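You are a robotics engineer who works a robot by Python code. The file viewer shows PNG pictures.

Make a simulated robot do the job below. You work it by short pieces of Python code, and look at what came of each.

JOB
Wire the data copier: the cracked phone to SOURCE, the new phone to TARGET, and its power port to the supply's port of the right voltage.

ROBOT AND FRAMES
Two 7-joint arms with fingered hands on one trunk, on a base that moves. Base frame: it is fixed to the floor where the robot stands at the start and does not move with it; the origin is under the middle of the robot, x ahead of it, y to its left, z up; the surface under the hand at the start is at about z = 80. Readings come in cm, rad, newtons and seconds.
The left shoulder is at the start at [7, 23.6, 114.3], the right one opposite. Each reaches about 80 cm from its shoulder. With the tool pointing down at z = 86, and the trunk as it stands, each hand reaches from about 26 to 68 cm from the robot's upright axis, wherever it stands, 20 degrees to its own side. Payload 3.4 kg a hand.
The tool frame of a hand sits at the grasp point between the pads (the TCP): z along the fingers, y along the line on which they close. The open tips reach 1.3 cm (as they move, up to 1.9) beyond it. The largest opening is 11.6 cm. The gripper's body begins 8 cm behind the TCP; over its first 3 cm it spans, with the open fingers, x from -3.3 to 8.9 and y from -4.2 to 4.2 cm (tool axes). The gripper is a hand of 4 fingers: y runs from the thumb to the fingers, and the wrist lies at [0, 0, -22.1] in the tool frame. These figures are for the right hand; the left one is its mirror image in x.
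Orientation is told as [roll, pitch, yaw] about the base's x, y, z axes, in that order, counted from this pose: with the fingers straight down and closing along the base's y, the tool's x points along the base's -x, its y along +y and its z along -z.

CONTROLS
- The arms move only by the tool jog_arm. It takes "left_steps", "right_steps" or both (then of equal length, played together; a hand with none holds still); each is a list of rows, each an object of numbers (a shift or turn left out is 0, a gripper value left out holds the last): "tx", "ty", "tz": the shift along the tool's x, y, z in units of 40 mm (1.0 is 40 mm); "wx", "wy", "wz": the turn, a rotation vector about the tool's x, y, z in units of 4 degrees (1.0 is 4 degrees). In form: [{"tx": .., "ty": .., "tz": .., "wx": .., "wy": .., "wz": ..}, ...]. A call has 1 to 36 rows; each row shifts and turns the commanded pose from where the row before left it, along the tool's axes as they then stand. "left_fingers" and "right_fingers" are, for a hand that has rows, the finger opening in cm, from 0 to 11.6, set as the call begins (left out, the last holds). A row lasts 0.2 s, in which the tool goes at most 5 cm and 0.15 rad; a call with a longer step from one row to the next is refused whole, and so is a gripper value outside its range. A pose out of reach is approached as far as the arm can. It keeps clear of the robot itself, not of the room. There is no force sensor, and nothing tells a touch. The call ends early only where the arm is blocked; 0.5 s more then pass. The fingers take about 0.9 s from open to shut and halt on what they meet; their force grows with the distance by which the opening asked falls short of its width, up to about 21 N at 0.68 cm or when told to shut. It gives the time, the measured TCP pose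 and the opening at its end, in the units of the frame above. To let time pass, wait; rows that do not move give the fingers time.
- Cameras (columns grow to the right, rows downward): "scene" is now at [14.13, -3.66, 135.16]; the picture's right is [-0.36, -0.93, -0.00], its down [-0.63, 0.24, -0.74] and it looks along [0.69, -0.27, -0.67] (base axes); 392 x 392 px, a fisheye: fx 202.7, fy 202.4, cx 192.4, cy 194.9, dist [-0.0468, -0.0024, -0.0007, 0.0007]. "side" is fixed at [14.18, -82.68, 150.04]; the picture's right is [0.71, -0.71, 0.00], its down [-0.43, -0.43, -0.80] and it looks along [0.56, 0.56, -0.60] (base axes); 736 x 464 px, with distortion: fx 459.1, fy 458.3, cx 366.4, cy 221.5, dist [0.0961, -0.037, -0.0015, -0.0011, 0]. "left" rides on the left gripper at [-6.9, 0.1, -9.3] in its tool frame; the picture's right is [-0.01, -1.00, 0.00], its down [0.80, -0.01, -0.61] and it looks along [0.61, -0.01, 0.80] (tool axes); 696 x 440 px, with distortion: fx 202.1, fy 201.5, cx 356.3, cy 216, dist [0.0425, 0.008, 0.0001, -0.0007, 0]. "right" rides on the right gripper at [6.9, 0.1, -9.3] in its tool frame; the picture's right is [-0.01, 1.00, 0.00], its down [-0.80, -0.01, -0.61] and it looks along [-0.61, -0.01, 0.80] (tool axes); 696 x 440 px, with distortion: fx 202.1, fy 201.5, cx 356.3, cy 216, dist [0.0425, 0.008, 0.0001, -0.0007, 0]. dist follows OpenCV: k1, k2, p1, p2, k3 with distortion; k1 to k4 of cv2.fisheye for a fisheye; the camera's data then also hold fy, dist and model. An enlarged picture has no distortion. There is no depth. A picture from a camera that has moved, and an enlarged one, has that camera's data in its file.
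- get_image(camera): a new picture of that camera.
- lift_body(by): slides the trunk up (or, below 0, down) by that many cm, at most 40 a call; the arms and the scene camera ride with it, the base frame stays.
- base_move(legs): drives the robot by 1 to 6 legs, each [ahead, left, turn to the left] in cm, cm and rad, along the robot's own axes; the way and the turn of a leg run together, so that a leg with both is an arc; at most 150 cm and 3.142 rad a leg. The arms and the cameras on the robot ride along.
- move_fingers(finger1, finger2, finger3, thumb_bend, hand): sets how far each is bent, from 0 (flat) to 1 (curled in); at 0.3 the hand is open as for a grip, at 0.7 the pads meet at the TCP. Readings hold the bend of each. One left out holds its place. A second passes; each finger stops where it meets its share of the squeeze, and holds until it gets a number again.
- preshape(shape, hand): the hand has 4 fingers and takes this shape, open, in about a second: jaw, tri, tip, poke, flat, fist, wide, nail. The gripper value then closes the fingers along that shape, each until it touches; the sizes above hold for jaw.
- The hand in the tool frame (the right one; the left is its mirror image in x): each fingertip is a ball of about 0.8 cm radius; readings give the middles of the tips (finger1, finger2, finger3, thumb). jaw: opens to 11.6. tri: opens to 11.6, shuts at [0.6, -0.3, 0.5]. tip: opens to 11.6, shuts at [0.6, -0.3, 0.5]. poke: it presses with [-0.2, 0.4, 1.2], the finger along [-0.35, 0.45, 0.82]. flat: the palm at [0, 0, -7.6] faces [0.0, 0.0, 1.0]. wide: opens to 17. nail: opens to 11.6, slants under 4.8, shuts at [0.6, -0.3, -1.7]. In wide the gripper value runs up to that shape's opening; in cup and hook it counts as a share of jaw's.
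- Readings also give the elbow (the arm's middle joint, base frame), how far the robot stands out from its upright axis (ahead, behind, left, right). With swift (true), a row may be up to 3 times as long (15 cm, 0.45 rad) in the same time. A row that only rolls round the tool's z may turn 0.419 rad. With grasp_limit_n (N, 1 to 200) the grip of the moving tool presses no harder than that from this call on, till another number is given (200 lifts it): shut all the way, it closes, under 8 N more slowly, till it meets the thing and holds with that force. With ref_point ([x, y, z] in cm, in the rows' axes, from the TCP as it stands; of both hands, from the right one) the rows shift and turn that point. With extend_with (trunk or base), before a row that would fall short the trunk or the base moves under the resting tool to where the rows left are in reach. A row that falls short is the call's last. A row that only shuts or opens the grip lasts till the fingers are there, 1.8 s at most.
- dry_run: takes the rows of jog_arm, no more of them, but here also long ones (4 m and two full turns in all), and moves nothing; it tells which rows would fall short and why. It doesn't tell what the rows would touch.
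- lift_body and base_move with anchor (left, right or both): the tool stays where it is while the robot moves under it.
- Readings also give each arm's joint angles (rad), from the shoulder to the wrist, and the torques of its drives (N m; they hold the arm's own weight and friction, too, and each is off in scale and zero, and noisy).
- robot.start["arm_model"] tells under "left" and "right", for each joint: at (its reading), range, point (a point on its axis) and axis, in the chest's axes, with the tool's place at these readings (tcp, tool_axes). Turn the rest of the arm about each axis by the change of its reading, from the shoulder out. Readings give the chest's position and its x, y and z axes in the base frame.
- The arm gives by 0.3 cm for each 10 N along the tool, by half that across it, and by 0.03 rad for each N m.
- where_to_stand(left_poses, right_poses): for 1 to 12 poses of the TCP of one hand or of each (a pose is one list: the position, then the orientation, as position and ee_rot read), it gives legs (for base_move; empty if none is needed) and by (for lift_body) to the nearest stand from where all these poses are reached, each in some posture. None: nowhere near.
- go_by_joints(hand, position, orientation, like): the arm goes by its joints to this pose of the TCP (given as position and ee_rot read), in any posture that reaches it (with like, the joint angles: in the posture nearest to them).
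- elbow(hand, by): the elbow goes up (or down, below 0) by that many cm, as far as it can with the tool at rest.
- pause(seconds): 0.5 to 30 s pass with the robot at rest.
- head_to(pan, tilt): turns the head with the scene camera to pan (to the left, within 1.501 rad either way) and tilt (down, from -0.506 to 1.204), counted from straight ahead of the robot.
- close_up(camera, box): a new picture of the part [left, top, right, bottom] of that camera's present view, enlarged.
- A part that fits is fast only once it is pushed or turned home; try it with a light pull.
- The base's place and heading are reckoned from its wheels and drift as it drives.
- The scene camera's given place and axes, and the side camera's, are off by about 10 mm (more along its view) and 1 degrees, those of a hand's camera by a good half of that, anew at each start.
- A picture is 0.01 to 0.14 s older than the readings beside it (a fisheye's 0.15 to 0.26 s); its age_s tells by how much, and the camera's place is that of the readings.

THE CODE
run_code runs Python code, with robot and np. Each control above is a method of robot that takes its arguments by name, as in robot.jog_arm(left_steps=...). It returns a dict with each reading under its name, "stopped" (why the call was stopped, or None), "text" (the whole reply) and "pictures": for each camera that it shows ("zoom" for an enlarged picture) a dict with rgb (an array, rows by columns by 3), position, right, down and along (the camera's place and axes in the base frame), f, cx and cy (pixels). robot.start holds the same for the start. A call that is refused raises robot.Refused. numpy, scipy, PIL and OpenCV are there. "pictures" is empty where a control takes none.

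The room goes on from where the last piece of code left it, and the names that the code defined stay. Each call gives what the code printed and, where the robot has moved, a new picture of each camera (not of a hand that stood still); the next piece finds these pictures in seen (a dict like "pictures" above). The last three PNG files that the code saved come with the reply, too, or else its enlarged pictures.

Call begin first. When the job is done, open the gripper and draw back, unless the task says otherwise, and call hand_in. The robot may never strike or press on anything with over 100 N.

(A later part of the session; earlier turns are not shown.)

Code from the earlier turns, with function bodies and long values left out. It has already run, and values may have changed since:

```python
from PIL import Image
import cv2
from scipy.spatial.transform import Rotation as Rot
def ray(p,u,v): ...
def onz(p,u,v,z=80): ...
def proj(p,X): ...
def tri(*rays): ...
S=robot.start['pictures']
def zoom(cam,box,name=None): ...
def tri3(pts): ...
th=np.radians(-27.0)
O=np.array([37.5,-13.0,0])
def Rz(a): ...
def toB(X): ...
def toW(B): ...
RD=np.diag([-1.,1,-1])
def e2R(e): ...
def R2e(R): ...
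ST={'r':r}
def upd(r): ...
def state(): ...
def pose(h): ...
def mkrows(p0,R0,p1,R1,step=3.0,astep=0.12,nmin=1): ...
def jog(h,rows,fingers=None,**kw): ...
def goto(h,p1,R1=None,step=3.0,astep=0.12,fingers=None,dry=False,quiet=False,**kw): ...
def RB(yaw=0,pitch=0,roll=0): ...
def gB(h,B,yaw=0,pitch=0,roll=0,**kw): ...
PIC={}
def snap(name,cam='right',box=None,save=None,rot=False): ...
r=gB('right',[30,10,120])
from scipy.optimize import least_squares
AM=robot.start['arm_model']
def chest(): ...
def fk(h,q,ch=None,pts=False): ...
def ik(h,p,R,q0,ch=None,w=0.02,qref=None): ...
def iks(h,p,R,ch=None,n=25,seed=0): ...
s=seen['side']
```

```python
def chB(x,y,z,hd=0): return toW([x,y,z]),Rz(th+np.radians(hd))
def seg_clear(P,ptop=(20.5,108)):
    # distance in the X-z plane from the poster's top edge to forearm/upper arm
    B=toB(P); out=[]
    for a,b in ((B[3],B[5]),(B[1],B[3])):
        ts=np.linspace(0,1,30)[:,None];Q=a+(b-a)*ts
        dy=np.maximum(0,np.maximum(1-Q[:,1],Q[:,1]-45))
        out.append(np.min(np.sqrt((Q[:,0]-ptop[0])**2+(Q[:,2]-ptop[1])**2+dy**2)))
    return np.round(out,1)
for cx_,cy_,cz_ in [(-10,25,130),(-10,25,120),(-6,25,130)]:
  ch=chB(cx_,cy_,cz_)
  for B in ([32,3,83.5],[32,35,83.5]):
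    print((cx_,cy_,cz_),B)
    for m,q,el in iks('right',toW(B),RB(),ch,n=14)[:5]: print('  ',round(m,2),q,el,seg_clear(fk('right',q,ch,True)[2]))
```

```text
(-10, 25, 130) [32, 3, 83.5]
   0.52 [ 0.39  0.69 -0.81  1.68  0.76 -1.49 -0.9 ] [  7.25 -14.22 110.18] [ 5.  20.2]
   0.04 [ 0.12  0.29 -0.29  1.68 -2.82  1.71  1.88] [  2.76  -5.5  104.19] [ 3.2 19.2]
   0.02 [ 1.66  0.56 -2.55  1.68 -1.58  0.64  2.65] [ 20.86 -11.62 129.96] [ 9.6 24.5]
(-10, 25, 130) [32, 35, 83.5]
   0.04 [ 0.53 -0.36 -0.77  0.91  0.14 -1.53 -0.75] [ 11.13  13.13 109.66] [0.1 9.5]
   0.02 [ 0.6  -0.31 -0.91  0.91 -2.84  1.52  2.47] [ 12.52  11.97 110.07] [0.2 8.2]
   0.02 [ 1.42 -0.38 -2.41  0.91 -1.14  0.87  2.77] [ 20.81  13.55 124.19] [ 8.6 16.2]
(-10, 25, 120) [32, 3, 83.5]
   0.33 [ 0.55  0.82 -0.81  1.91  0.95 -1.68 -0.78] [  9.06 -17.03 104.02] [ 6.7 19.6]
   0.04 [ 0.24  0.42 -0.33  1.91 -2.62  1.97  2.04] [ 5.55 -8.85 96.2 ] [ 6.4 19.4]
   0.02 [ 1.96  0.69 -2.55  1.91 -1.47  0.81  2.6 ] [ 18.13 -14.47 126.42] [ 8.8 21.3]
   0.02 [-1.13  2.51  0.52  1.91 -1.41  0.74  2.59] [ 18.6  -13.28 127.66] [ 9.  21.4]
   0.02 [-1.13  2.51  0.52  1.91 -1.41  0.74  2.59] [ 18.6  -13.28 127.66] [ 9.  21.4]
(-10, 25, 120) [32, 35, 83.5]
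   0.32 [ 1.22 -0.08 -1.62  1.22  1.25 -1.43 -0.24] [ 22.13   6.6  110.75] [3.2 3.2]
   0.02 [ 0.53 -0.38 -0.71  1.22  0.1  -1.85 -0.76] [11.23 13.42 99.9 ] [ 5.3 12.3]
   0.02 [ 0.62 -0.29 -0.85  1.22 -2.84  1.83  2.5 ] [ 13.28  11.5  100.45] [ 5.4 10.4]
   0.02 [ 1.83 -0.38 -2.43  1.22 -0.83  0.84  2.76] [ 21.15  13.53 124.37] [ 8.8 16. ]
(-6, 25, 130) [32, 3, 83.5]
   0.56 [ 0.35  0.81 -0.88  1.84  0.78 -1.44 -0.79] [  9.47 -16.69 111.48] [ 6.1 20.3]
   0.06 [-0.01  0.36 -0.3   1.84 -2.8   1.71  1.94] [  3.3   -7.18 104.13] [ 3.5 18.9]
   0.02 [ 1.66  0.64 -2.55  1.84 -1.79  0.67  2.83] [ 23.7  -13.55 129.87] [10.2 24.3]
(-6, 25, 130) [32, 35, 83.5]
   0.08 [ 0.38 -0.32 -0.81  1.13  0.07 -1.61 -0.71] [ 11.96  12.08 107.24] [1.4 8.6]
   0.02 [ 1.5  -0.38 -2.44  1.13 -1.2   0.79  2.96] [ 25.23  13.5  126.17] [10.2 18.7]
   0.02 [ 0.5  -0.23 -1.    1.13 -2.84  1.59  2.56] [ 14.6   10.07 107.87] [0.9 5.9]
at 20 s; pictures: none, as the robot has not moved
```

```python
r=gB('right',[14,-25,130])
print(r['right_joint angles'])
q,e=ik('right',toW([16,-22,128]),RB(),np.array([2.0,0.9,-2.0,1.8,-1.3,1.4,2.2]));print(q,e,toB(fk('right',q,pts=True)[2][3]))
try:
    r=upd(robot.go_by_joints(hand='right',position=[float(x) for x in toW([16,-22,128])],orientation=[float(x) for x in R2e(RB())],like=[float(x) for x in q]))
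    print(r['text'])
except robot.Refused as ex: print(ex)
```

```text
right at B [ 13.92 -25.14 129.99] err [-0.13 -0.09 -0.01] ang err 0.16 deg w 11.57
[-0.543, 1.813, 1.025, 1.969, -1.18, 1.901, 2.206]
[ 2.29  1.26 -1.88  1.96 -1.22  1.84  2.28] 1.2424941413940997e-05 [ -7.77 -38.84 141.14]
clock: 27.2
left_position: [66.62, 16.66, 135.04]
left_ee_rot: [-0.003, -0.006, -0.48]
left_gripper_width: 11.59
left_shape: jaw
left_bend: [0.3, 0.3, 0.3, 0.3]
left_fingertips: [[-1.91, 6.62, 0.51], [1.94, 6.61, 0.47], [1.89, -6.58, 0.47], [-1.82, -6.63, 0.51]]
left_joint angles: [2.354, 1.23, -1.695, 1.97, -1.065, 2.016, -0.731]
left_joint torques: [6.97, -4.96, 4.34, -2.67, -0.04, -0.03, 0.06]
left_elbow: [57.41, 42.27, 142.78]
right_position: [41.69, -39.96, 128.07]
right_ee_rot: [0.001, 0.005, -0.474]
right_gripper_width: 11.57
right_shape: jaw
right_bend: [0.3, 0.3, 0.3, 0.3]
right_fingertips: [[1.84, 6.57, 0.51], [-1.79, 6.55, 0.47], [-1.93, -6.63, 0.47], [1.98, -6.53, 0.5]]
right_joint angles: [2.176, 1.267, -1.747, 1.969, -1.241, 1.871, 2.304]
right_joint torques: [6.15, -4.52, 7.72, -2.29, 0.0, 0.04, -0.06]
right_elbow: [13.21, -44.74, 140.54]
trunk travel left (down, up): [-85.1, 8.9]
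robot x, y, heading: [21.05, 6.41, -0.482]
stands out: [45.1, 26.3, 55.1, 55.6]
chest position: [21.4, 6.16, 134.59]
chest axes: [[0.8878, -0.4603, -0.0018], [0.4603, 0.8878, 0.0001], [0.0016, -0.0009, 1.0]]
head pan, tilt: [-0.002, 0.75]
at 27 s; pictures: scene, right, side
```

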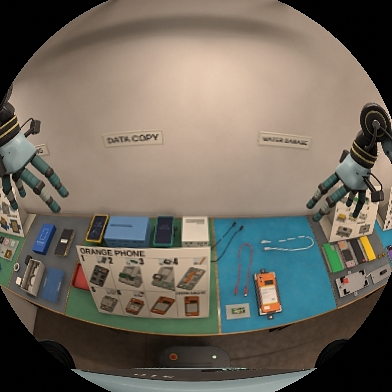

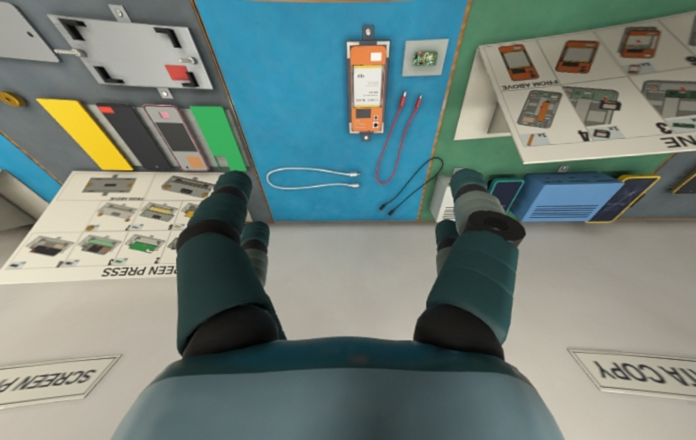

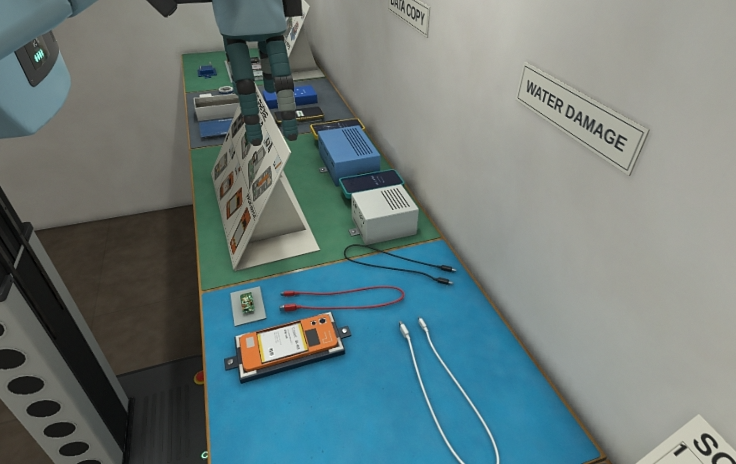

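```python
r=upd(robot.base_move(legs=[[14,8,0.008]]))
print(r['stopped'],r['robot x, y, heading'],toB(r['robot x, y, heading'][:2]+[0]))
def info(h='right'):
    r=ST['r']; print('q',r[h+'_joint angles'],'elbow',toB(r[h+'_elbow']),'chest',toB(r['chest position']),'clear',seg_clear(fk(h,r[h+'_joint angles'],pts=True)[2]))
gB('right',[30,-12,116]); info(); snap('v1',save='a.png',rot=True)
gB('right',[32,8,116]); info(); snap('v2',save='b.png',rot=True)
gB('right',[32,26,116]); info(); snap('v3',save='c.png',rot=True)
```

```text
None [37.29, 7.46, -0.471] [-9.48 18.13  0.  ]
right at B [ 30.03 -11.76 115.98] err [ 0.14  0.2  -0.02] ang err 0.39 deg w 11.57
q [1.939, 1.325, -1.85, 2.128, -1.454, 1.593, 2.358] elbow [  6.61 -31.5  137.11] chest [ -9.17  18.08 134.69] clear [34.2 35.8]
right at B [ 32.08   7.67 115.98] err [-0.07 -0.33 -0.02] ang err 0.43 deg w 11.57
q [1.902, 0.665, -1.81, 1.97, -1.347, 1.443, 2.836] elbow [ 20.01 -20.28 141.47] chest [ -8.99  18.1  134.57] clear [32.2 34.6]
right at B [ 32.    25.91 115.88] err [-0.04 -0.08 -0.12] ang err 0.34 deg w 11.57
q [1.829, 0.03, -1.73, 1.477, -1.297, 1.447, 2.979] elbow [ 24.26  -3.62 140.9 ] chest [ -8.97  18.15 134.57] clear [32.3 31.7]
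at 36 s; pictures: scene, right, left, side, a.png, b.png, c.png
```

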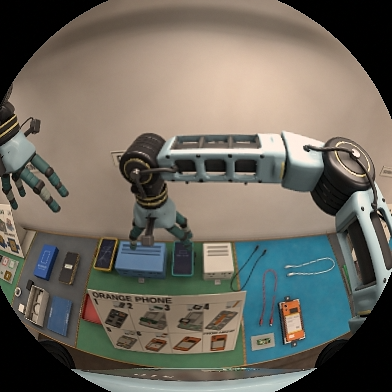

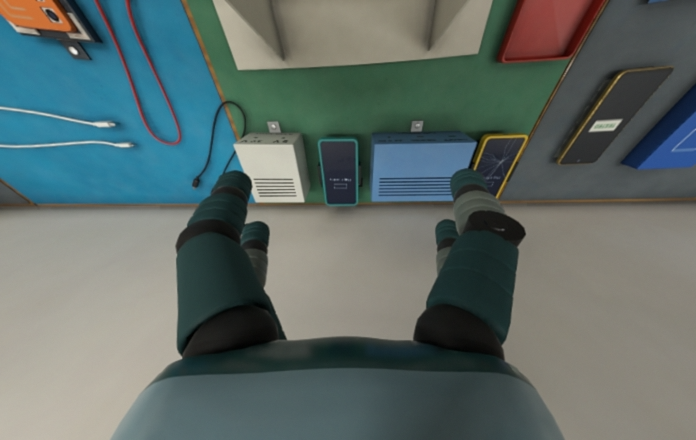

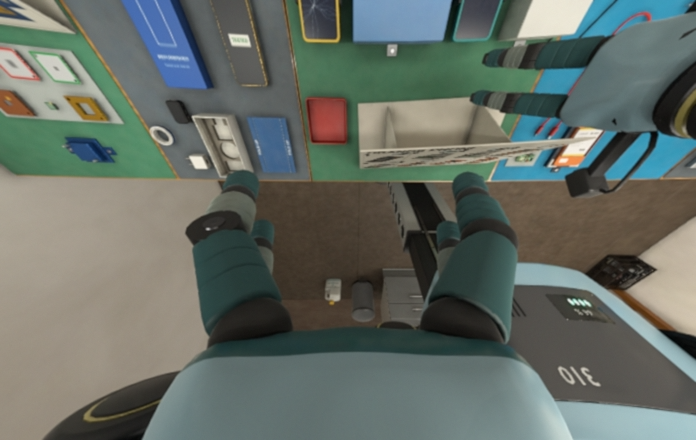

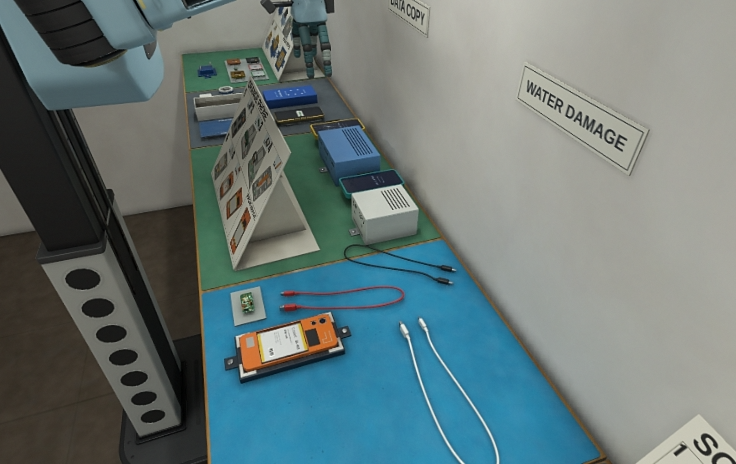

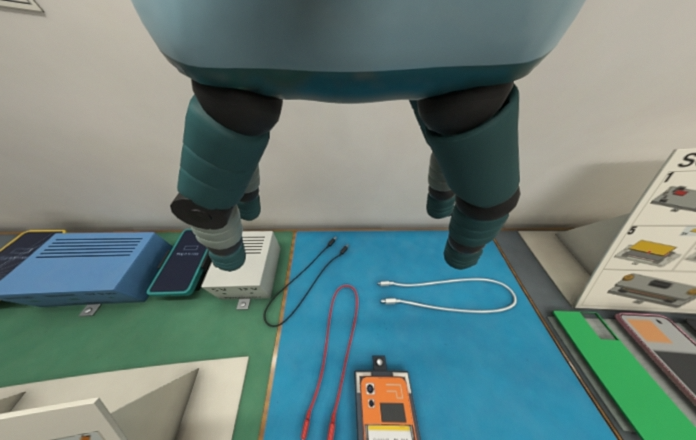

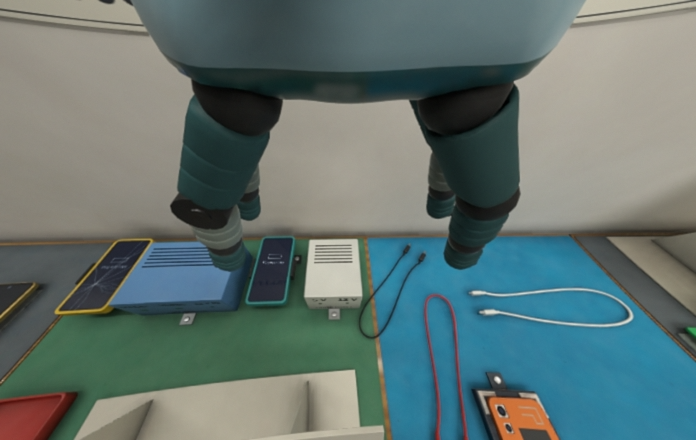

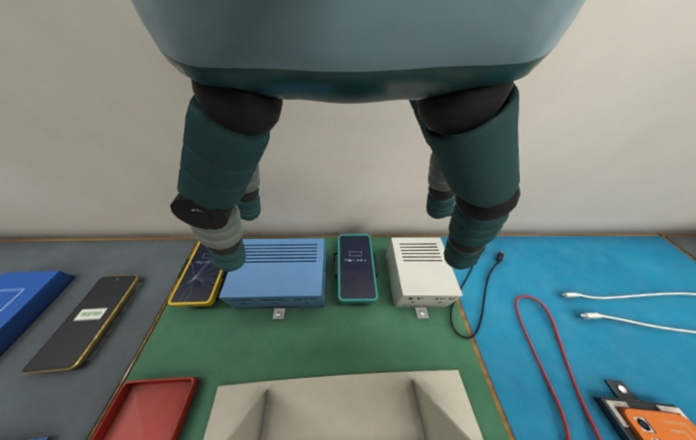

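```python
def ur(u,v,W=696,H=440): return (W-1-u,H-1-v)
def T(*a,rot=True,show=None):
    rays=[]
    for n,u,v in a:
        p=PIC[n]; H,W=p['rgb'].shape[:2]
        rays.append(ray(p,*(ur(u,v,W,H) if rot else (u,v))))
    X,e=tri(*rays)
    if show: print(show,toB(X),np.round(e,2))
    return toB(X)
T(('v1',243,304),('v2',334,314),('v3',422,313),show='supply screw')
T(('v1',91,310),('v2',187,319),('v3',279,314),show='copier screw')
T(('v1',248,356),('v2',355,370),('v3',458,370),show='poster base corner')
T(('v1',98,398),('v2',383,426),show='poster top right')
T(('v1',379,361),('v2',496,380),('v3',622,388),show='fixture screw')
T(('v1',334,239),('v2',408,245),show='black1')
T(('v1',347,246),('v2',424,253),('v3',502,252),show='black2')
T(('v1',380,300),('v2',478,312),('v3',580,315),show='whiteA')
T(('v1',377,284),('v2',469,293),('v3',561,294),show='whiteC')
T(('v2',308,240),('v3',391,237),show='supply top back left')
T(('v2',152,239),('v1',52,231),show='yellow back right')
snap('v3z',box=[300,100,540,215],save='a.png',rot=True)
snap('v3y',box=[215,100,390,215],save='b.png',rot=True)
snap('l2',cam='left',box=[330,70,620,200],save='c.png')
```

```text
supply screw [36.21  8.5  79.3 ] [0.02 0.06 0.09]
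copier screw [36.27 38.78 78.72] [0.07 0.12 0.07]
poster base corner [26.91  4.76 79.41] [0.04 0.13 0.1 ]
poster top right [ 22.98   4.73 105.5 ] [0. 0.]
fixture screw [ 25.86 -19.37  79.91] [0.07 0.25 0.2 ]
black1 [ 52.82 -10.98  79.21] [0.07 0.07]
black2 [ 50.37 -14.37  79.7 ] [0.11 0.15 0.24]
whiteA [ 36.35 -20.96  80.46] [0.06 0.17 0.11]
whiteC [ 40.28 -20.96  79.92] [0.19 0.15 0.29]
supply top back left [50.11 14.18 86.97] [0.23 0.23]
yellow back right [49.68 46.36 88.26] [0.18 0.18]
at 36 s; pictures: a.png, b.png, c.png
```

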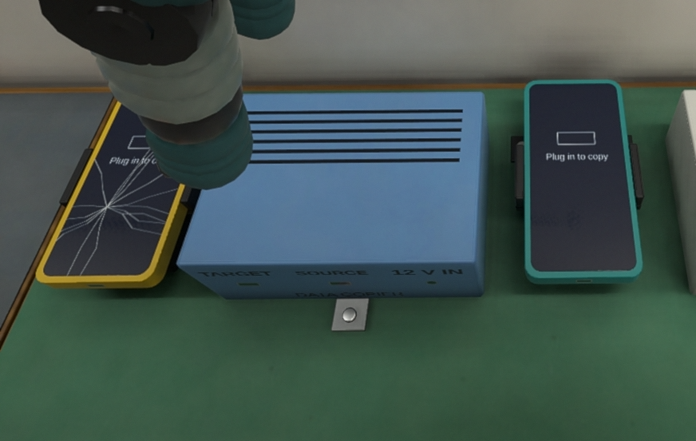

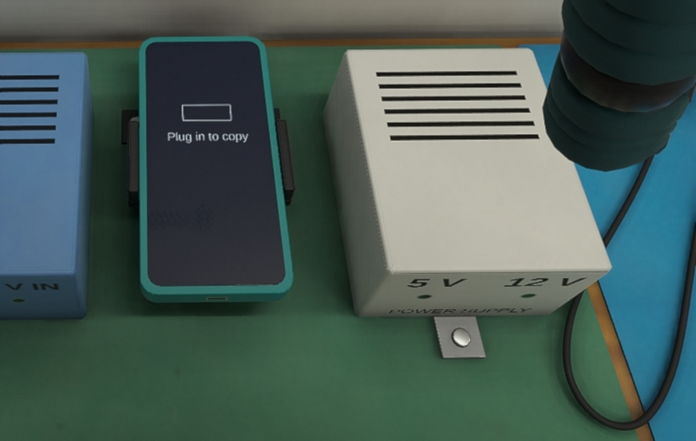

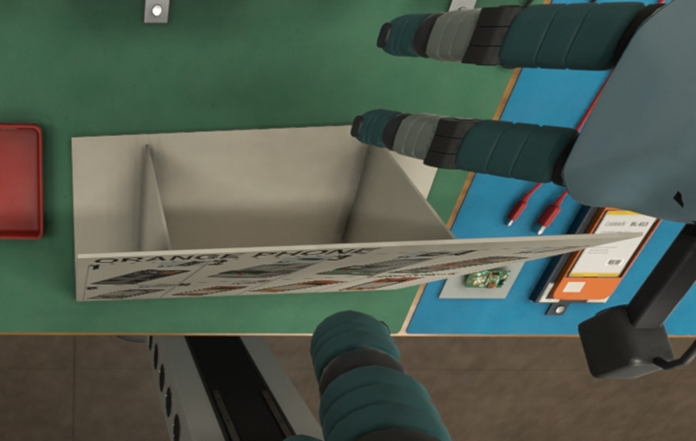

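```python
gB('right',[28,10,126]); gB('right',[20,-18,126]); info()
q=np.array(ST['r']['right_joint angles']); q2=q.copy(); q2[4]+=np.pi; q2[5]*=-1; q2[6]-=np.pi
print(q2,toB(fk('right',q2)[0]))
def gj(h,B,R,q):
    try:
        r=upd(robot.go_by_joints(hand=h,position=[float(x) for x in toW(B)],orientation=[float(x) for x in R2e(R)],like=[float(x) for x in q]))
        print(r['stopped'],toB(r[h+'_position'])); info(h)
    except robot.Refused as ex: print('REFUSED',ex)
gj('right',[20,-18,126],RB(),q2)
```

```text
right at B [ 28.09  10.42 126.03] err [0.27 0.33 0.03] ang err 0.38 deg w 11.57
right at B [ 19.79 -18.07 126.29] err [-0.22  0.04  0.29] ang err 0.40 deg w 11.57
q [2.051, 1.695, -1.497, 2.306, -1.223, 2.012, 2.264] elbow [ -2.69 -32.91 134.64] chest [ -9.14  17.9  134.69] clear [43.9 35.8]
[ 2.05  1.7  -1.5   2.31  1.92 -2.01 -0.88] [ 19.63 -17.93 126.39]
None [ 19.93 -17.99 126.01]
q [1.806, 1.695, -1.253, 2.297, 1.936, -1.99, -0.895] elbow [ -3.25 -33.14 134.85] chest [ -9.29  18.17 134.06] clear [43.7 35.4]
at 46 s; pictures: scene, right, side
```

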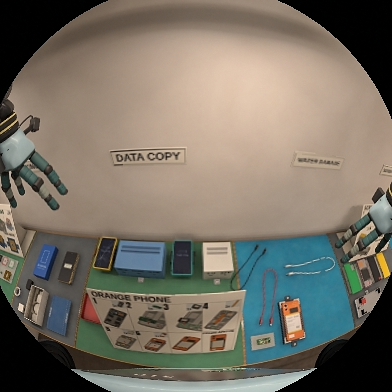

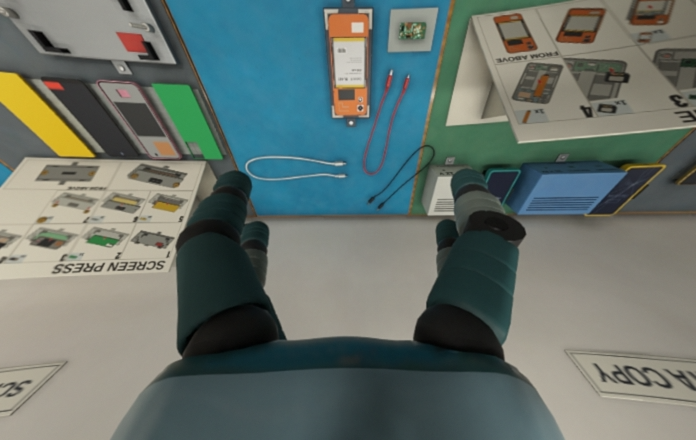

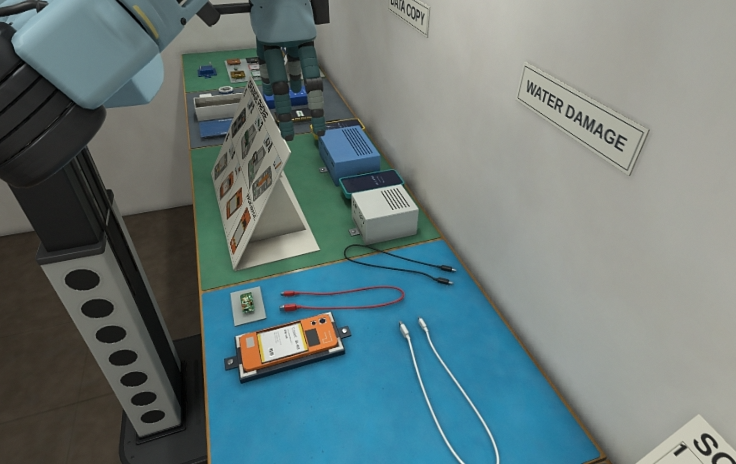

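```python
cal=[([22,-19,104],0,0,0),([20,-19,94],0,0,0),([20,-20,94],40,0,0),([20,-19,94],-45,0,0),([20,-20,95],-95,0,0),([20,-20,95],-150,0,0),([20,-22,102],-100,0,0),([22,-20,95],-20,12,0),([22,-20,95],0,-10,12),([22,-20,95],0,0,-14)]
ims=[]
for i,(B,y,p_,ro) in enumerate(cal):
    r=gB('right',B,y,p_,ro); info()
    if r['stopped']: break
    state()
    ims.append(snap('c%d'%i,box=[190,20,520,240])['rgb'][::2,::2])
while len(ims)%2: ims.append(ims[-1]*0)
Image.fromarray(np.vstack([np.hstack(ims[i:i+2]) for i in range(0,len(ims),2)])).save('a.png')
```

```text
right at B [ 22.17 -19.1  104.09] err [ 0.1  -0.16  0.09] ang err 0.24 deg w 11.58
q [1.363, 1.737, -1.653, 2.307, 1.4, -1.335, -0.983] elbow [ -4.19 -33.07 133.91] chest [ -9.23  18.08 133.74] clear [27.1 35.1]
right at B [ 19.9  -19.04  93.86] err [-0.1   0.01 -0.14] ang err 0.24 deg w 11.58
q [1.14, 1.62, -1.822, 2.187, 1.15, -1.016, -0.887] elbow [ -1.51 -33.16 133.35] chest [ -9.17  17.98 134.31] clear [21.6 35.5]
right at B [ 19.96 -19.91  94.12] err [0.01 0.1  0.12] ang err 0.11 deg w 11.58
q [1.098, 1.641, -1.773, 2.18, 1.168, -1.012, -1.616] elbow [ -1.97 -33.08 133.52] chest [ -9.2   17.98 134.31] clear [22.4 35.5]
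right at B [ 20.07 -19.15  94.02] err [-0.   -0.17  0.02] ang err 0.39 deg w 11.58
q [1.04, 1.62, -1.723, 2.19, 1.143, -1.012, -0.089] elbow [ -1.48 -33.12 133.26] chest [ -9.18  17.99 134.31] clear [21.6 35.5]
right at B [ 19.95 -19.87  94.95] err [ 0.01  0.14 -0.05] ang err 0.39 deg w 11.58
q [1.025, 1.651, -1.677, 2.196, 1.187, -1.033, 0.74] elbow [ -1.92 -33.09 133.84] chest [ -9.18  17.99 134.31] clear [22.6 35.5]
right at B [ 20.04 -20.    95.09] err [ 0.04 -0.02  0.09] ang err 0.04 deg w 11.58
q [0.998, 1.655, -1.649, 2.196, 1.192, -1.026, 1.693] elbow [ -2.   -33.3  133.73] chest [ -9.19  17.99 134.31] clear [22.8 35.5]
right at B [ 19.9  -22.07 102.06] err [-0.12 -0.02  0.06] ang err 0.52 deg w 11.58
q [1.059, 1.836, -1.487, 2.292, 1.386, -1.171, 0.667] elbow [ -6.44 -32.65 135.98] chest [ -9.25  17.97 133.88] clear [28.  35.2]
right at B [ 22.03 -20.01  94.74] err [ 0.03 -0.02 -0.26] ang err 0.38 deg w 11.58
q [0.932, 1.48, -1.487, 1.943, 1.473, -1.22, -0.764] elbow [  1.98 -32.75 131.49] chest [ -9.06  17.85 134.32] clear [24.8 35.5]
right at B [ 21.92 -19.99  95.11] err [-0.06  0.05  0.11] ang err 0.28 deg w 11.58
q [0.843, 1.751, -1.566, 2.131, 1.415, -0.663, -1.213] elbow [ -3.86 -32.9  135.75] chest [ -9.2   17.84 134.54] clear [27.  35.7]
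right at B [ 22.09 -19.94  95.03] err [0.11 0.02 0.03] ang err 0.20 deg w 11.58
q [0.85, 1.475, -1.484, 2.197, 0.941, -1.299, -0.682] elbow [  1.92 -32.62 131.44] chest [ -9.21  17.98 134.59] clear [17.8 35.7]
at 72 s; pictures: scene, right, side, a.png
```

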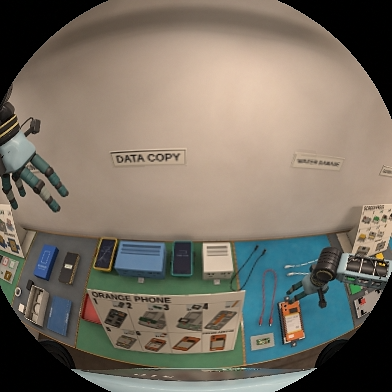

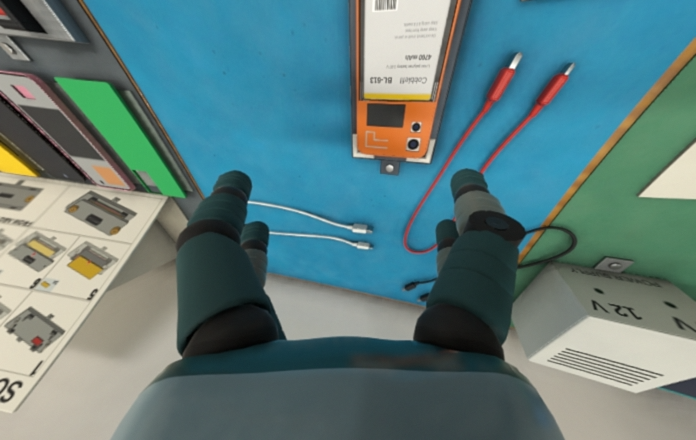

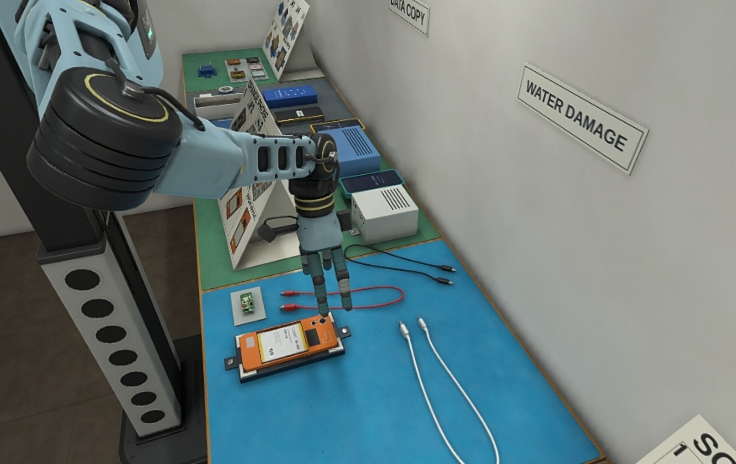

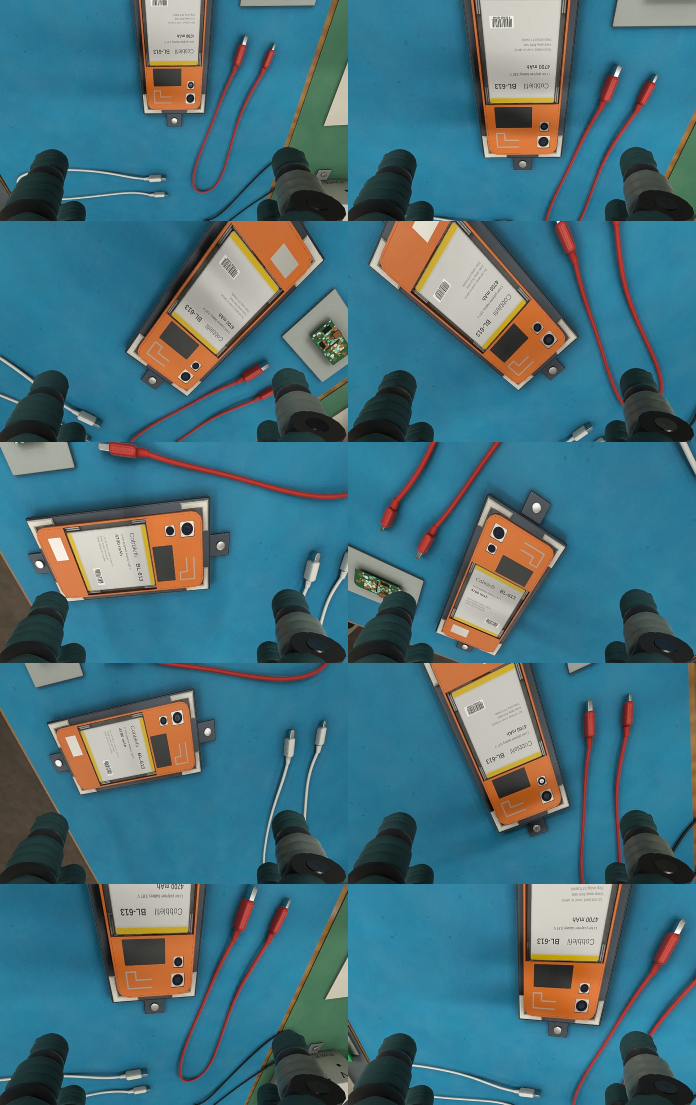

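```python
def ortho(p,x0,x1,y0,y1,z,res=30):
    # top view in bench frame: up = +X_b, left = +Y_b
    xs=x1-(np.arange(int((x1-x0)*res))+.5)/res; ys=y1-(np.arange(int((y1-y0)*res))+.5)/res
    Xg,Yg=np.meshgrid(xs,ys,indexing='ij')
    W=np.stack([Xg,Yg,np.full_like(Xg,z)],-1).reshape(-1,3)@Rz(th).T+O
    if 'dist' in p: uv=proj(p,W)
    else:
        d=W-p['position']; zz=d@p['along']; uv=np.stack([p['cx']+p['f']*(d@p['right'])/zz,p['cy']+p.get('fy',p['f'])*(d@p['down'])/zz],1); uv[zz<1]=-10
    uv=uv.reshape(Xg.shape+(2,)).astype(np.float32)
    return cv2.remap(p['rgb'],uv[...,0],uv[...,1],cv2.INTER_CUBIC),uv
def camR(p):
    M=np.stack([p['right'],p['down'],p['along']],1); U,_,Vt=np.linalg.svd(M); return U@Vt
def build_tracks(names,box,z,res=35,mindist=1.2):
    sift=cv2.SIFT_create(contrastThreshold=0.02)
    F={}
    for n in names:
        im,uv=ortho(PIC[n],*box,z,res); g=cv2.cvtColor(im,cv2.COLOR_RGB2GRAY)
        H,W=PIC[n]['rgb'].shape[:2]
        m=((uv[...,0]>6)&(uv[...,0]<W-6)&(uv[...,1]>6)&(uv[...,1]<H-6)).astype(np.uint8)
        k,d=sift.detectAndCompute(g,m)
        P=np.array([a.pt for a in k],np.float32)
        raw=np.stack([cv2.remap(uv[...,i],P[:,:1],P[:,1:],cv2.INTER_LINEAR)[:,0] for i in range(2)],1)
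        F[n]=(P,d,raw)
    par={}
    def find(a):
        while par.setdefault(a,a)!=a: a=par[a]
        return a
    bf=cv2.BFMatcher()
    for i,a in enumerate(names):
        for b in names[i+1:]:
            for m1,m2 in bf.knnMatch(F[a][1],F[b][1],k=2):
                if m1.distance<0.7*m2.distance and np.linalg.norm(F[a][0][m1.queryIdx]-F[b][0][m1.trainIdx])<mindist*res*2:
                    ka=(a,tuple(np.round(F[a][2][m1.queryIdx],2)));kb=(b,tuple(np.round(F[b][2][m1.trainIdx],2)))
                    par[find(ka)]=find(kb)
    G={}
    for k in list(par): G.setdefault(find(k),[]).append(k)
    return [g for g in G.values() if len(g)>=4 and len(set(a for a,_ in g))==len(g)]
names=['c%d'%i for i in range(10)]
tr=build_tracks(names,(2,30,-28,-2),81.5)
print(len(tr),np.bincount([len(t) for t in tr]))
def calib(tr,names,perpose=True):
    idx={n:i for i,n in enumerate(names)}
    ci=np.array([idx[a] for t in tr for a,_ in t]);ti=np.array([j for j,t in enumerate(tr) for _ in t])
    uv=np.array([b for t in tr for _,b in t],float)
    CR=np.array([camR(PIC[n]) for n in names]);CP=np.array([PIC[n]['position'] for n in names])
    f=np.array([PIC[n]['f'] for n in names]);c=np.array([[PIC[n]['cx'],PIC[n]['cy']] for n in names])
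    dc=np.c_[(uv-c[ci])/f[ci,None],np.ones(len(ci))];dc/=np.linalg.norm(dc,axis=1)[:,None]
    def res(x,w=None,ret=False):
        dR=Rot.from_rotvec(x[3:6]).as_matrix(); pp=x[6:].reshape(-1,6)
        R=np.einsum('nij,njk->nik',Rot.from_rotvec(pp[:,3:]).as_matrix(),CR)@dR; P=CP+CR@x[:3]+pp[:,:3]
        d=np.einsum('nij,nj->ni',R[ci],dc);o=P[ci]
        M=np.eye(3)-d[:,:,None]*d[:,None,:]
        Mw=M*W_[:,None,None]
        A=np.zeros((len(tr),3,3));b=np.zeros((len(tr),3))
        np.add.at(A,ti,Mw);np.add.at(b,ti,np.einsum('nij,nj->ni',Mw,o))
        X=np.linalg.solve(A+1e-9*np.eye(3),b[...,None])[...,0]
        v=X[ti]-o;e=np.einsum('nij,nj->ni',M,v)/np.linalg.norm(v,axis=1)[:,None]*f[ci,None]
        if ret: return X,np.linalg.norm(e,axis=1)
        return np.r_[(e*np.sqrt(W_)[:,None]).ravel()/0.6,(pp[:,:3]/0.05).ravel(),(pp[:,3:]/0.002).ravel()]
    W_=np.ones(len(ci));x=np.zeros(6+6*len(names))
    for it in range(5):
        s=least_squares(res,x);x=s.x;X,e=res(x,ret=True);W_[:]=1/(1+(e/0.8)**2)**2
    cov=np.linalg.inv(s.jac.T@s.jac)
    print('dt',x[:3],'+-',np.sqrt(np.diag(cov))[:3],'drot deg',np.degrees(x[3:6]),'+-',np.degrees(np.sqrt(np.diag(cov))[3:6]),'med err',np.median(e))
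    print(np.c_[x[6:].reshape(-1,6)[:,:3],np.degrees(x[6:].reshape(-1,6)[:,3:])])
    return x[:6],X
xc,Xs=calib(tr,names)
print(np.percentile(Xs[:,2],[5,25,50,75,95]))
```

```text
282 [ 0  0  0  0 76 48 42 32 34 32 18]
dt [ 0.25  0.04 -1.02] +- [0.07 0.1  0.15] drot deg [0.08 0.13 0.23] +- [0.12 0.3  0.37] med err 0.12418582935365194
[[-0.08  0.03 -0.01  0.06  0.22 -0.08]
 [ 0.03 -0.02  0.08 -0.05 -0.1   0.03]
 [ 0.06 -0.02 -0.02 -0.04 -0.12  0.04]
 [ 0.05  0.    0.    0.01 -0.11 -0.01]
 [-0.03 -0.02 -0.   -0.03  0.04 -0.03]
 [-0.   -0.01 -0.03 -0.   -0.01  0.04]
 [ 0.01 -0.01  0.08 -0.06  0.05 -0.05]
 [-0.03  0.01 -0.06 -0.01  0.02 -0.  ]
 [ 0.    0.01 -0.07  0.03  0.07  0.04]
 [-0.02  0.03  0.04  0.07  0.03  0.04]]
[81.29 82.08 82.1  82.11 82.21]
at 72 s; pictures: none, as the robot has not moved
```

```python
CAL={'right':xc.copy(),'left':np.zeros(6)}
def corr(p):
    if p.get('cam') not in CAL: return p
    x=CAL[p['cam']];R=camR(p);q=dict(p);R2=R@Rot.from_rotvec(x[3:]).as_matrix()
    q['position']=np.array(p['position'])+R@x[:3];q['right'],q['down'],q['along']=R2.T
    return q
def T(*a,rot=True,show=None):
    rays=[]
    for n,u,v in a:
        p=corr(PIC[n]); H,W=p['rgb'].shape[:2]
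        rays.append(ray(p,*(ur(u,v,W,H) if rot else (u,v))))
    X,e=tri(*rays)
    if show: print(show,toB(X),np.round(e,2))
    return toB(X)
def look(name,B,half=35,save=None,cam='right',rot=True):
    # enlarged picture centred on bench point B
    p=snap('_',cam=cam); u,v=proj(corr(p),toW(B))[0]
    H,W=p['rgb'].shape[:2]; hw=half*W/H
    u=np.clip(u,hw,W-hw);v=np.clip(v,half,H-half)
    return snap(name,cam=cam,box=[float(u-hw),float(v-half),float(u+hw),float(v+half)],save=save,rot=rot)
T(('v1',243,304),('v2',334,314),('v3',422,313),show='supply screw')
T(('v1',98,398),('v2',383,426),show='poster top right')
T(('v1',248,356),('v2',355,370),('v3',458,370),show='poster base corner')
gB('right',[17,-14,96],-90);gB('right',[10,-12,90],-10); info()
look('r1',[14,-10,80.5],45,'a.png')
gB('right',[14,-18,90],50);
look('r2',[14,-10,80.5],45,'b.png')
gB('right',[20,-16,96],0);
gB('right',[36,-15,90],-90); info()
look('w1',[38,-22,80.5],45,'c.png')
```

```text
supply screw [35.56  8.94 80.14] [0.03 0.07 0.03]
poster top right [ 22.39   5.09 106.39] [0.02 0.02]
poster base corner [26.26  5.23 80.23] [0.07 0.14 0.07]
right at B [ 17.08 -13.85  95.98] err [ 0.14  0.1  -0.02] ang err 0.29 deg w 11.58
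right at B [  9.98 -12.08  89.98] err [-0.05 -0.07 -0.02] ang err 0.13 deg w 11.58
q [0.501, 1.56, -1.571, 2.407, 0.63, -0.951, -0.222] elbow [ -0.9  -32.88 131.74] chest [ -9.3   18.   134.44] clear [17.4 35.7]
right at B [ 14.02 -18.17  89.93] err [-0.06 -0.16 -0.07] ang err 0.27 deg w 11.58
right at B [ 19.97 -15.8   95.95] err [ 0.06  0.2  -0.05] ang err 0.06 deg w 11.58
right at B [ 36.06 -15.08  89.95] err [ 0.01 -0.1  -0.05] ang err 0.25 deg w 11.58
q [0.782, 1.011, -1.211, 1.56, 1.166, -1.248, 0.538] elbow [  9.83 -27.22 123.06] chest [ -9.14  18.09 134.27] clear [21.9 31.5]
at 86 s; pictures: scene, right, side, a.png, b.png, c.png
```

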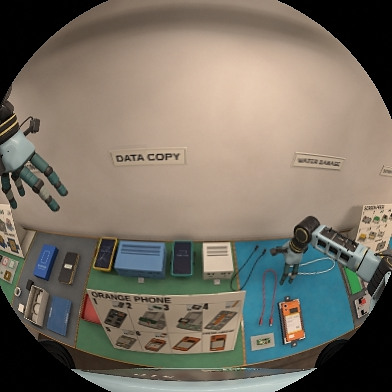

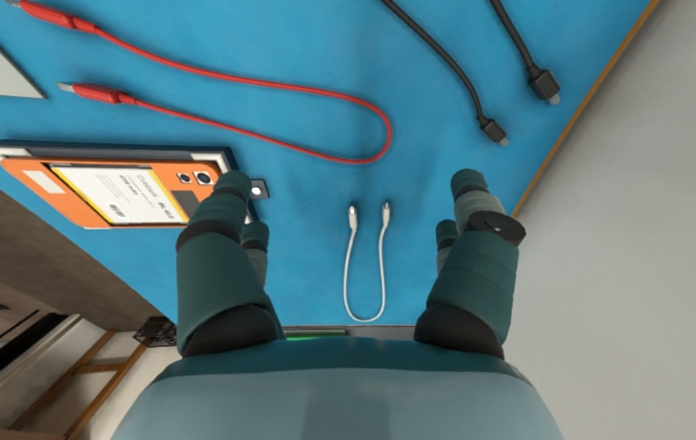

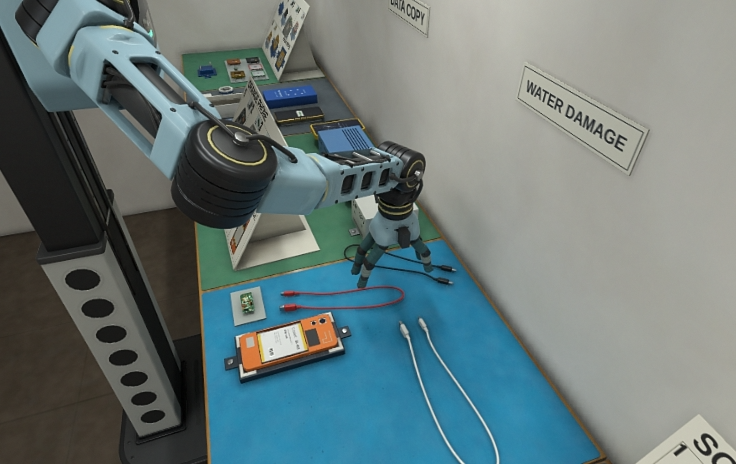

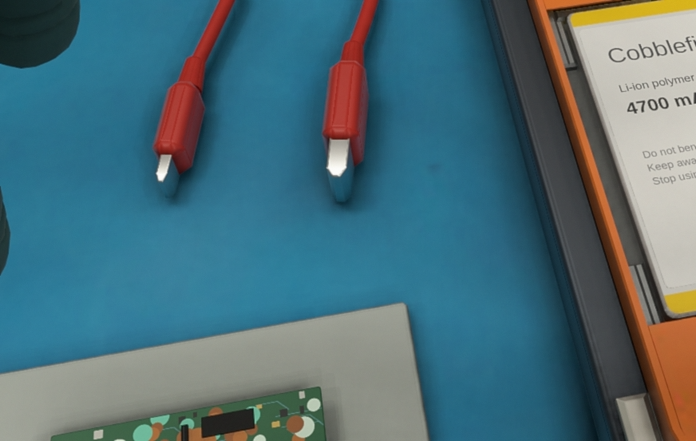

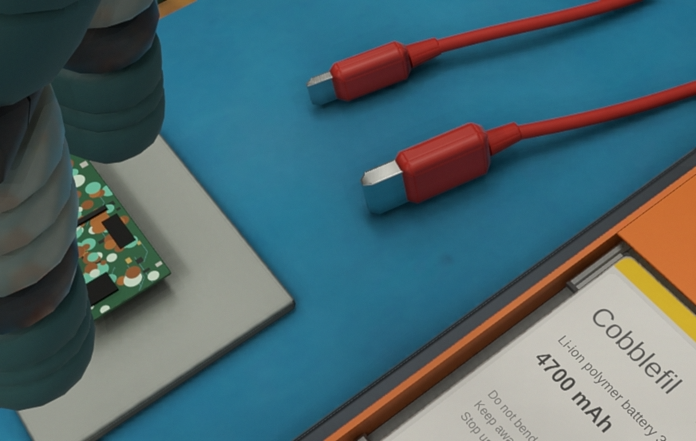

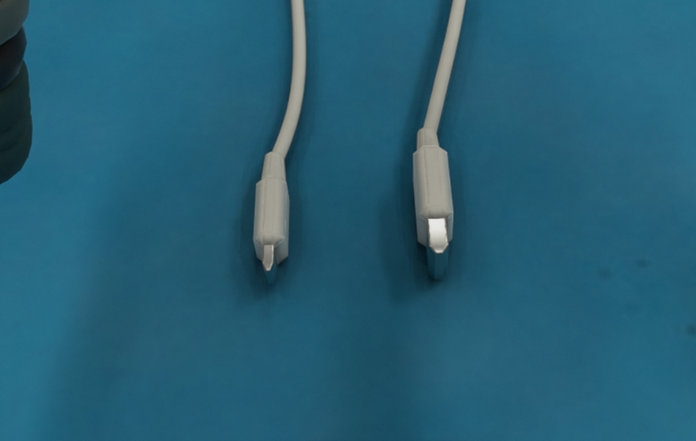

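```python
look('w1b',[40.2,-21,80.6],22,'a.png')
gB('right',[45,-15,92],-90)
gB('right',[45,-13,88],-10); info()
look('k1',[50.5,-12,80.5],45,'b.png')
gB('right',[42,-15,92],-10)
gB('right',[36,-22,87],-10); info()
look('w2',[38,-22,80.5],45,'c.png')
```

```text
right at B [ 44.93 -14.95  92.26] err [-0.05  0.07  0.26] ang err 0.37 deg w 11.58
right at B [ 44.9  -13.1   88.12] err [-0.13 -0.05  0.12] ang err 0.50 deg w 11.58
q [0.976, 0.663, -1.332, 1.016, 1.241, -1.204, -1.045] elbow [ 17.62 -20.4  121.76] chest [ -9.06  18.12 134.36] clear [21.7 25.2]
right at B [ 42.1  -14.85  91.93] err [ 0.16  0.08 -0.07] ang err 0.33 deg w 11.58
right at B [ 36.09 -22.21  86.74] err [-0.02 -0.22 -0.26] ang err 0.37 deg w 11.58
q [0.805, 1.045, -1.302, 1.342, 1.286, -1.1, -1.08] elbow [  9.83 -27.57 123.83] chest [ -9.13  17.95 134.38] clear [26.6 32.2]
at 92 s; pictures: scene, right, side, a.png, b.png, c.png
```

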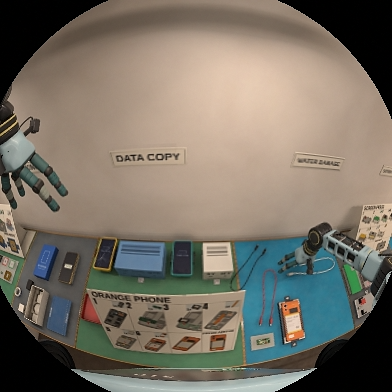

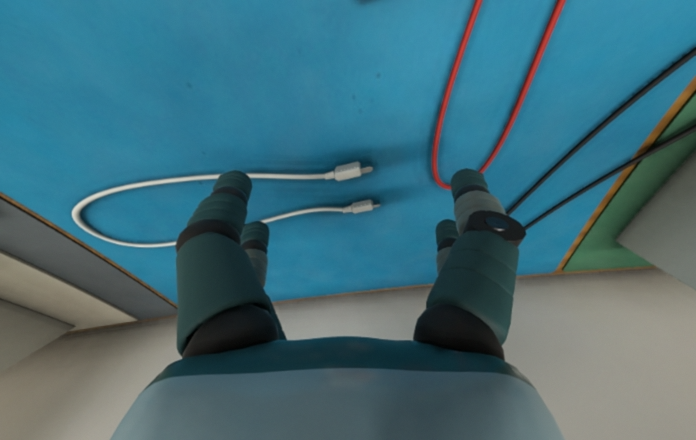

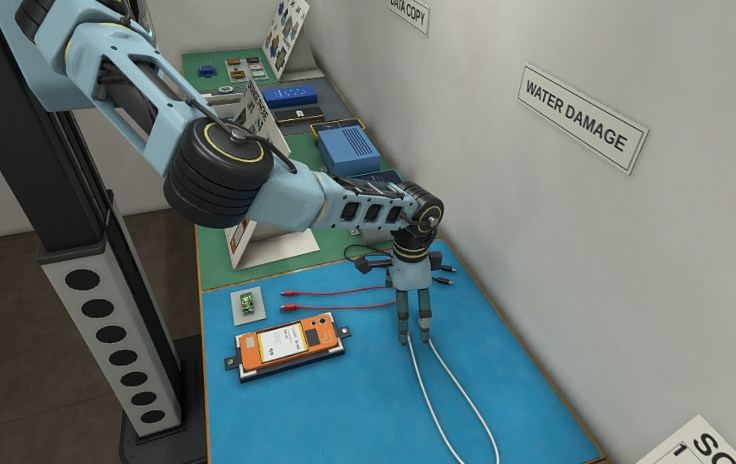

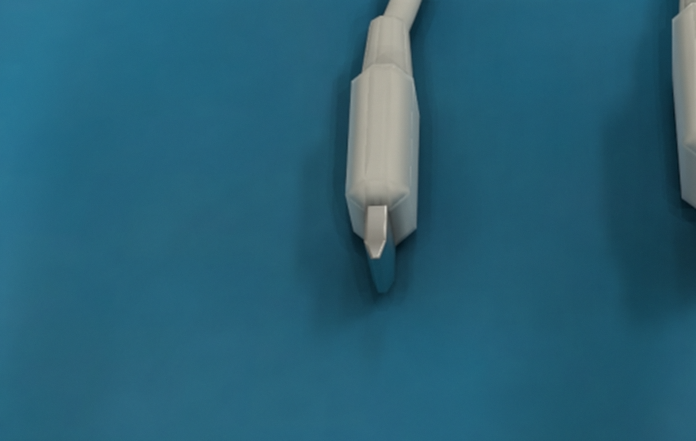

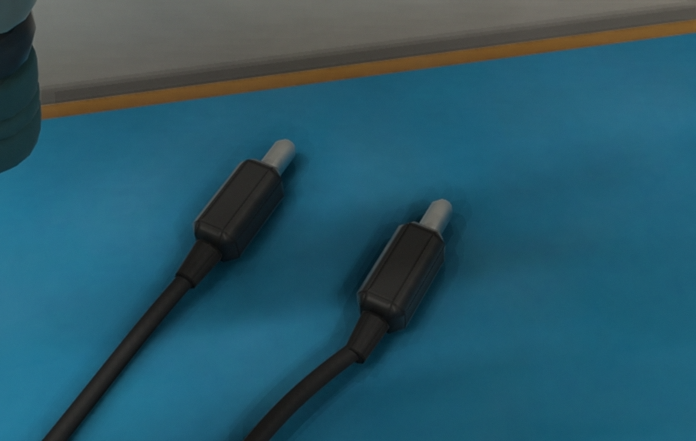

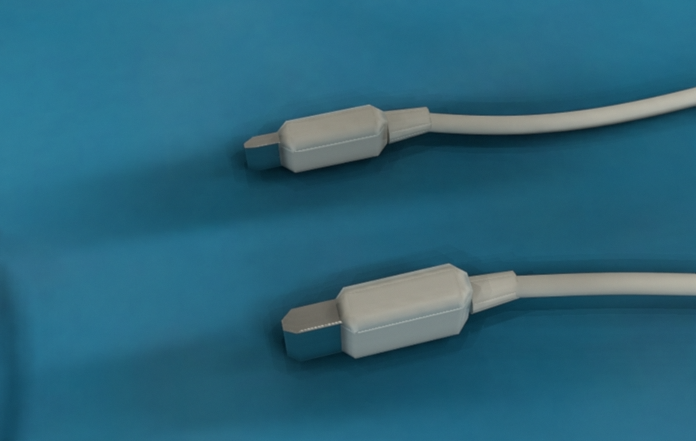

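```python
gB('right',[33,-14,96],0)
def fing(h,w,**kw):
    r=upd(robot.jog_arm(**{h+'_steps':[{}],h+'_fingers':w},**kw)); 
    print(r[h+'_shape'],'w',r[h+'_gripper_width'],'bend',r[h+'_bend'],'tips',r[h+'_fingertips']); return r
ims=[];ims2=[]
for sh,w in [('tri',1.5),('tip',1.5),('nail',2.6),('nail',1.2)]:
    r=upd(robot.preshape(shape=sh,hand='right')); print(r['right_fingertips'])
    fing('right',w); state()
    ims.append(snap('_',box=[220,130,490,330])['rgb'][::-2,::-2])
    u,v=proj(PIC.setdefault('side0',dict(S['side'])),toW([33,-14,99]))[0]
    ims2.append(zoom('side',[u-50,v-40,u+50,v+40])['rgb'][::2,::2])
Image.fromarray(np.vstack([np.hstack(ims[:2]),np.hstack(ims[2:])])).save('a.png')
Image.fromarray(np.vstack([np.hstack(ims2[:2]),np.hstack(ims2[2:])])).save('b.png')
```

```text
right at B [ 32.8  -14.06  95.98] err [-0.21  0.04 -0.02] ang err 0.38 deg w 11.58
[[1.84, 6.57, 0.51], [-1.79, 6.55, 0.47], [-1.93, -6.63, 0.47], [1.98, -6.53, 0.5]]
tri w 1.25 bend [0.7, 0.7, 0.7, 0.66] tips [[1.92, 1.02, 0.19], [-1.81, 1.0, 0.2], [-1.86, -1.0, 0.19], [1.85, -1.12, 0.34]]
[[1.86, 6.44, 0.61], [-1.91, 6.41, 0.57], [-1.85, -6.43, 0.58], [1.84, -6.56, 0.48]]
tip w 1.55 bend [0.66, 0.66, 0.66, 0.65] tips [[1.83, 1.41, 0.38], [-1.89, 1.41, 0.46], [-1.9, -1.35, 0.41], [1.89, -1.5, 0.36]]
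[[1.81, 6.41, 0.56], [-1.91, 6.52, 0.57], [-1.84, -6.47, 0.54], [1.86, -6.44, 0.48]]
nail w 2.59 bend [0.65, 0.65, 0.65, 0.48] tips [[1.95, 2.15, -1.68], [-1.95, 2.05, -1.71], [-1.99, -2.09, -1.72], [1.99, -2.04, -1.77]]
[[1.91, 6.37, 0.46], [-1.92, 6.46, 0.51], [-1.86, -6.41, 0.52], [1.88, -6.4, 0.6]]
nail w 1.18 bend [0.72, 0.72, 0.72, 0.48] tips [[1.84, 1.39, -1.82], [-1.81, 1.38, -1.79], [-1.9, -1.35, -1.83], [1.89, -1.28, -1.8]]
at 109 s; pictures: scene, right, side, a.png, b.png
```

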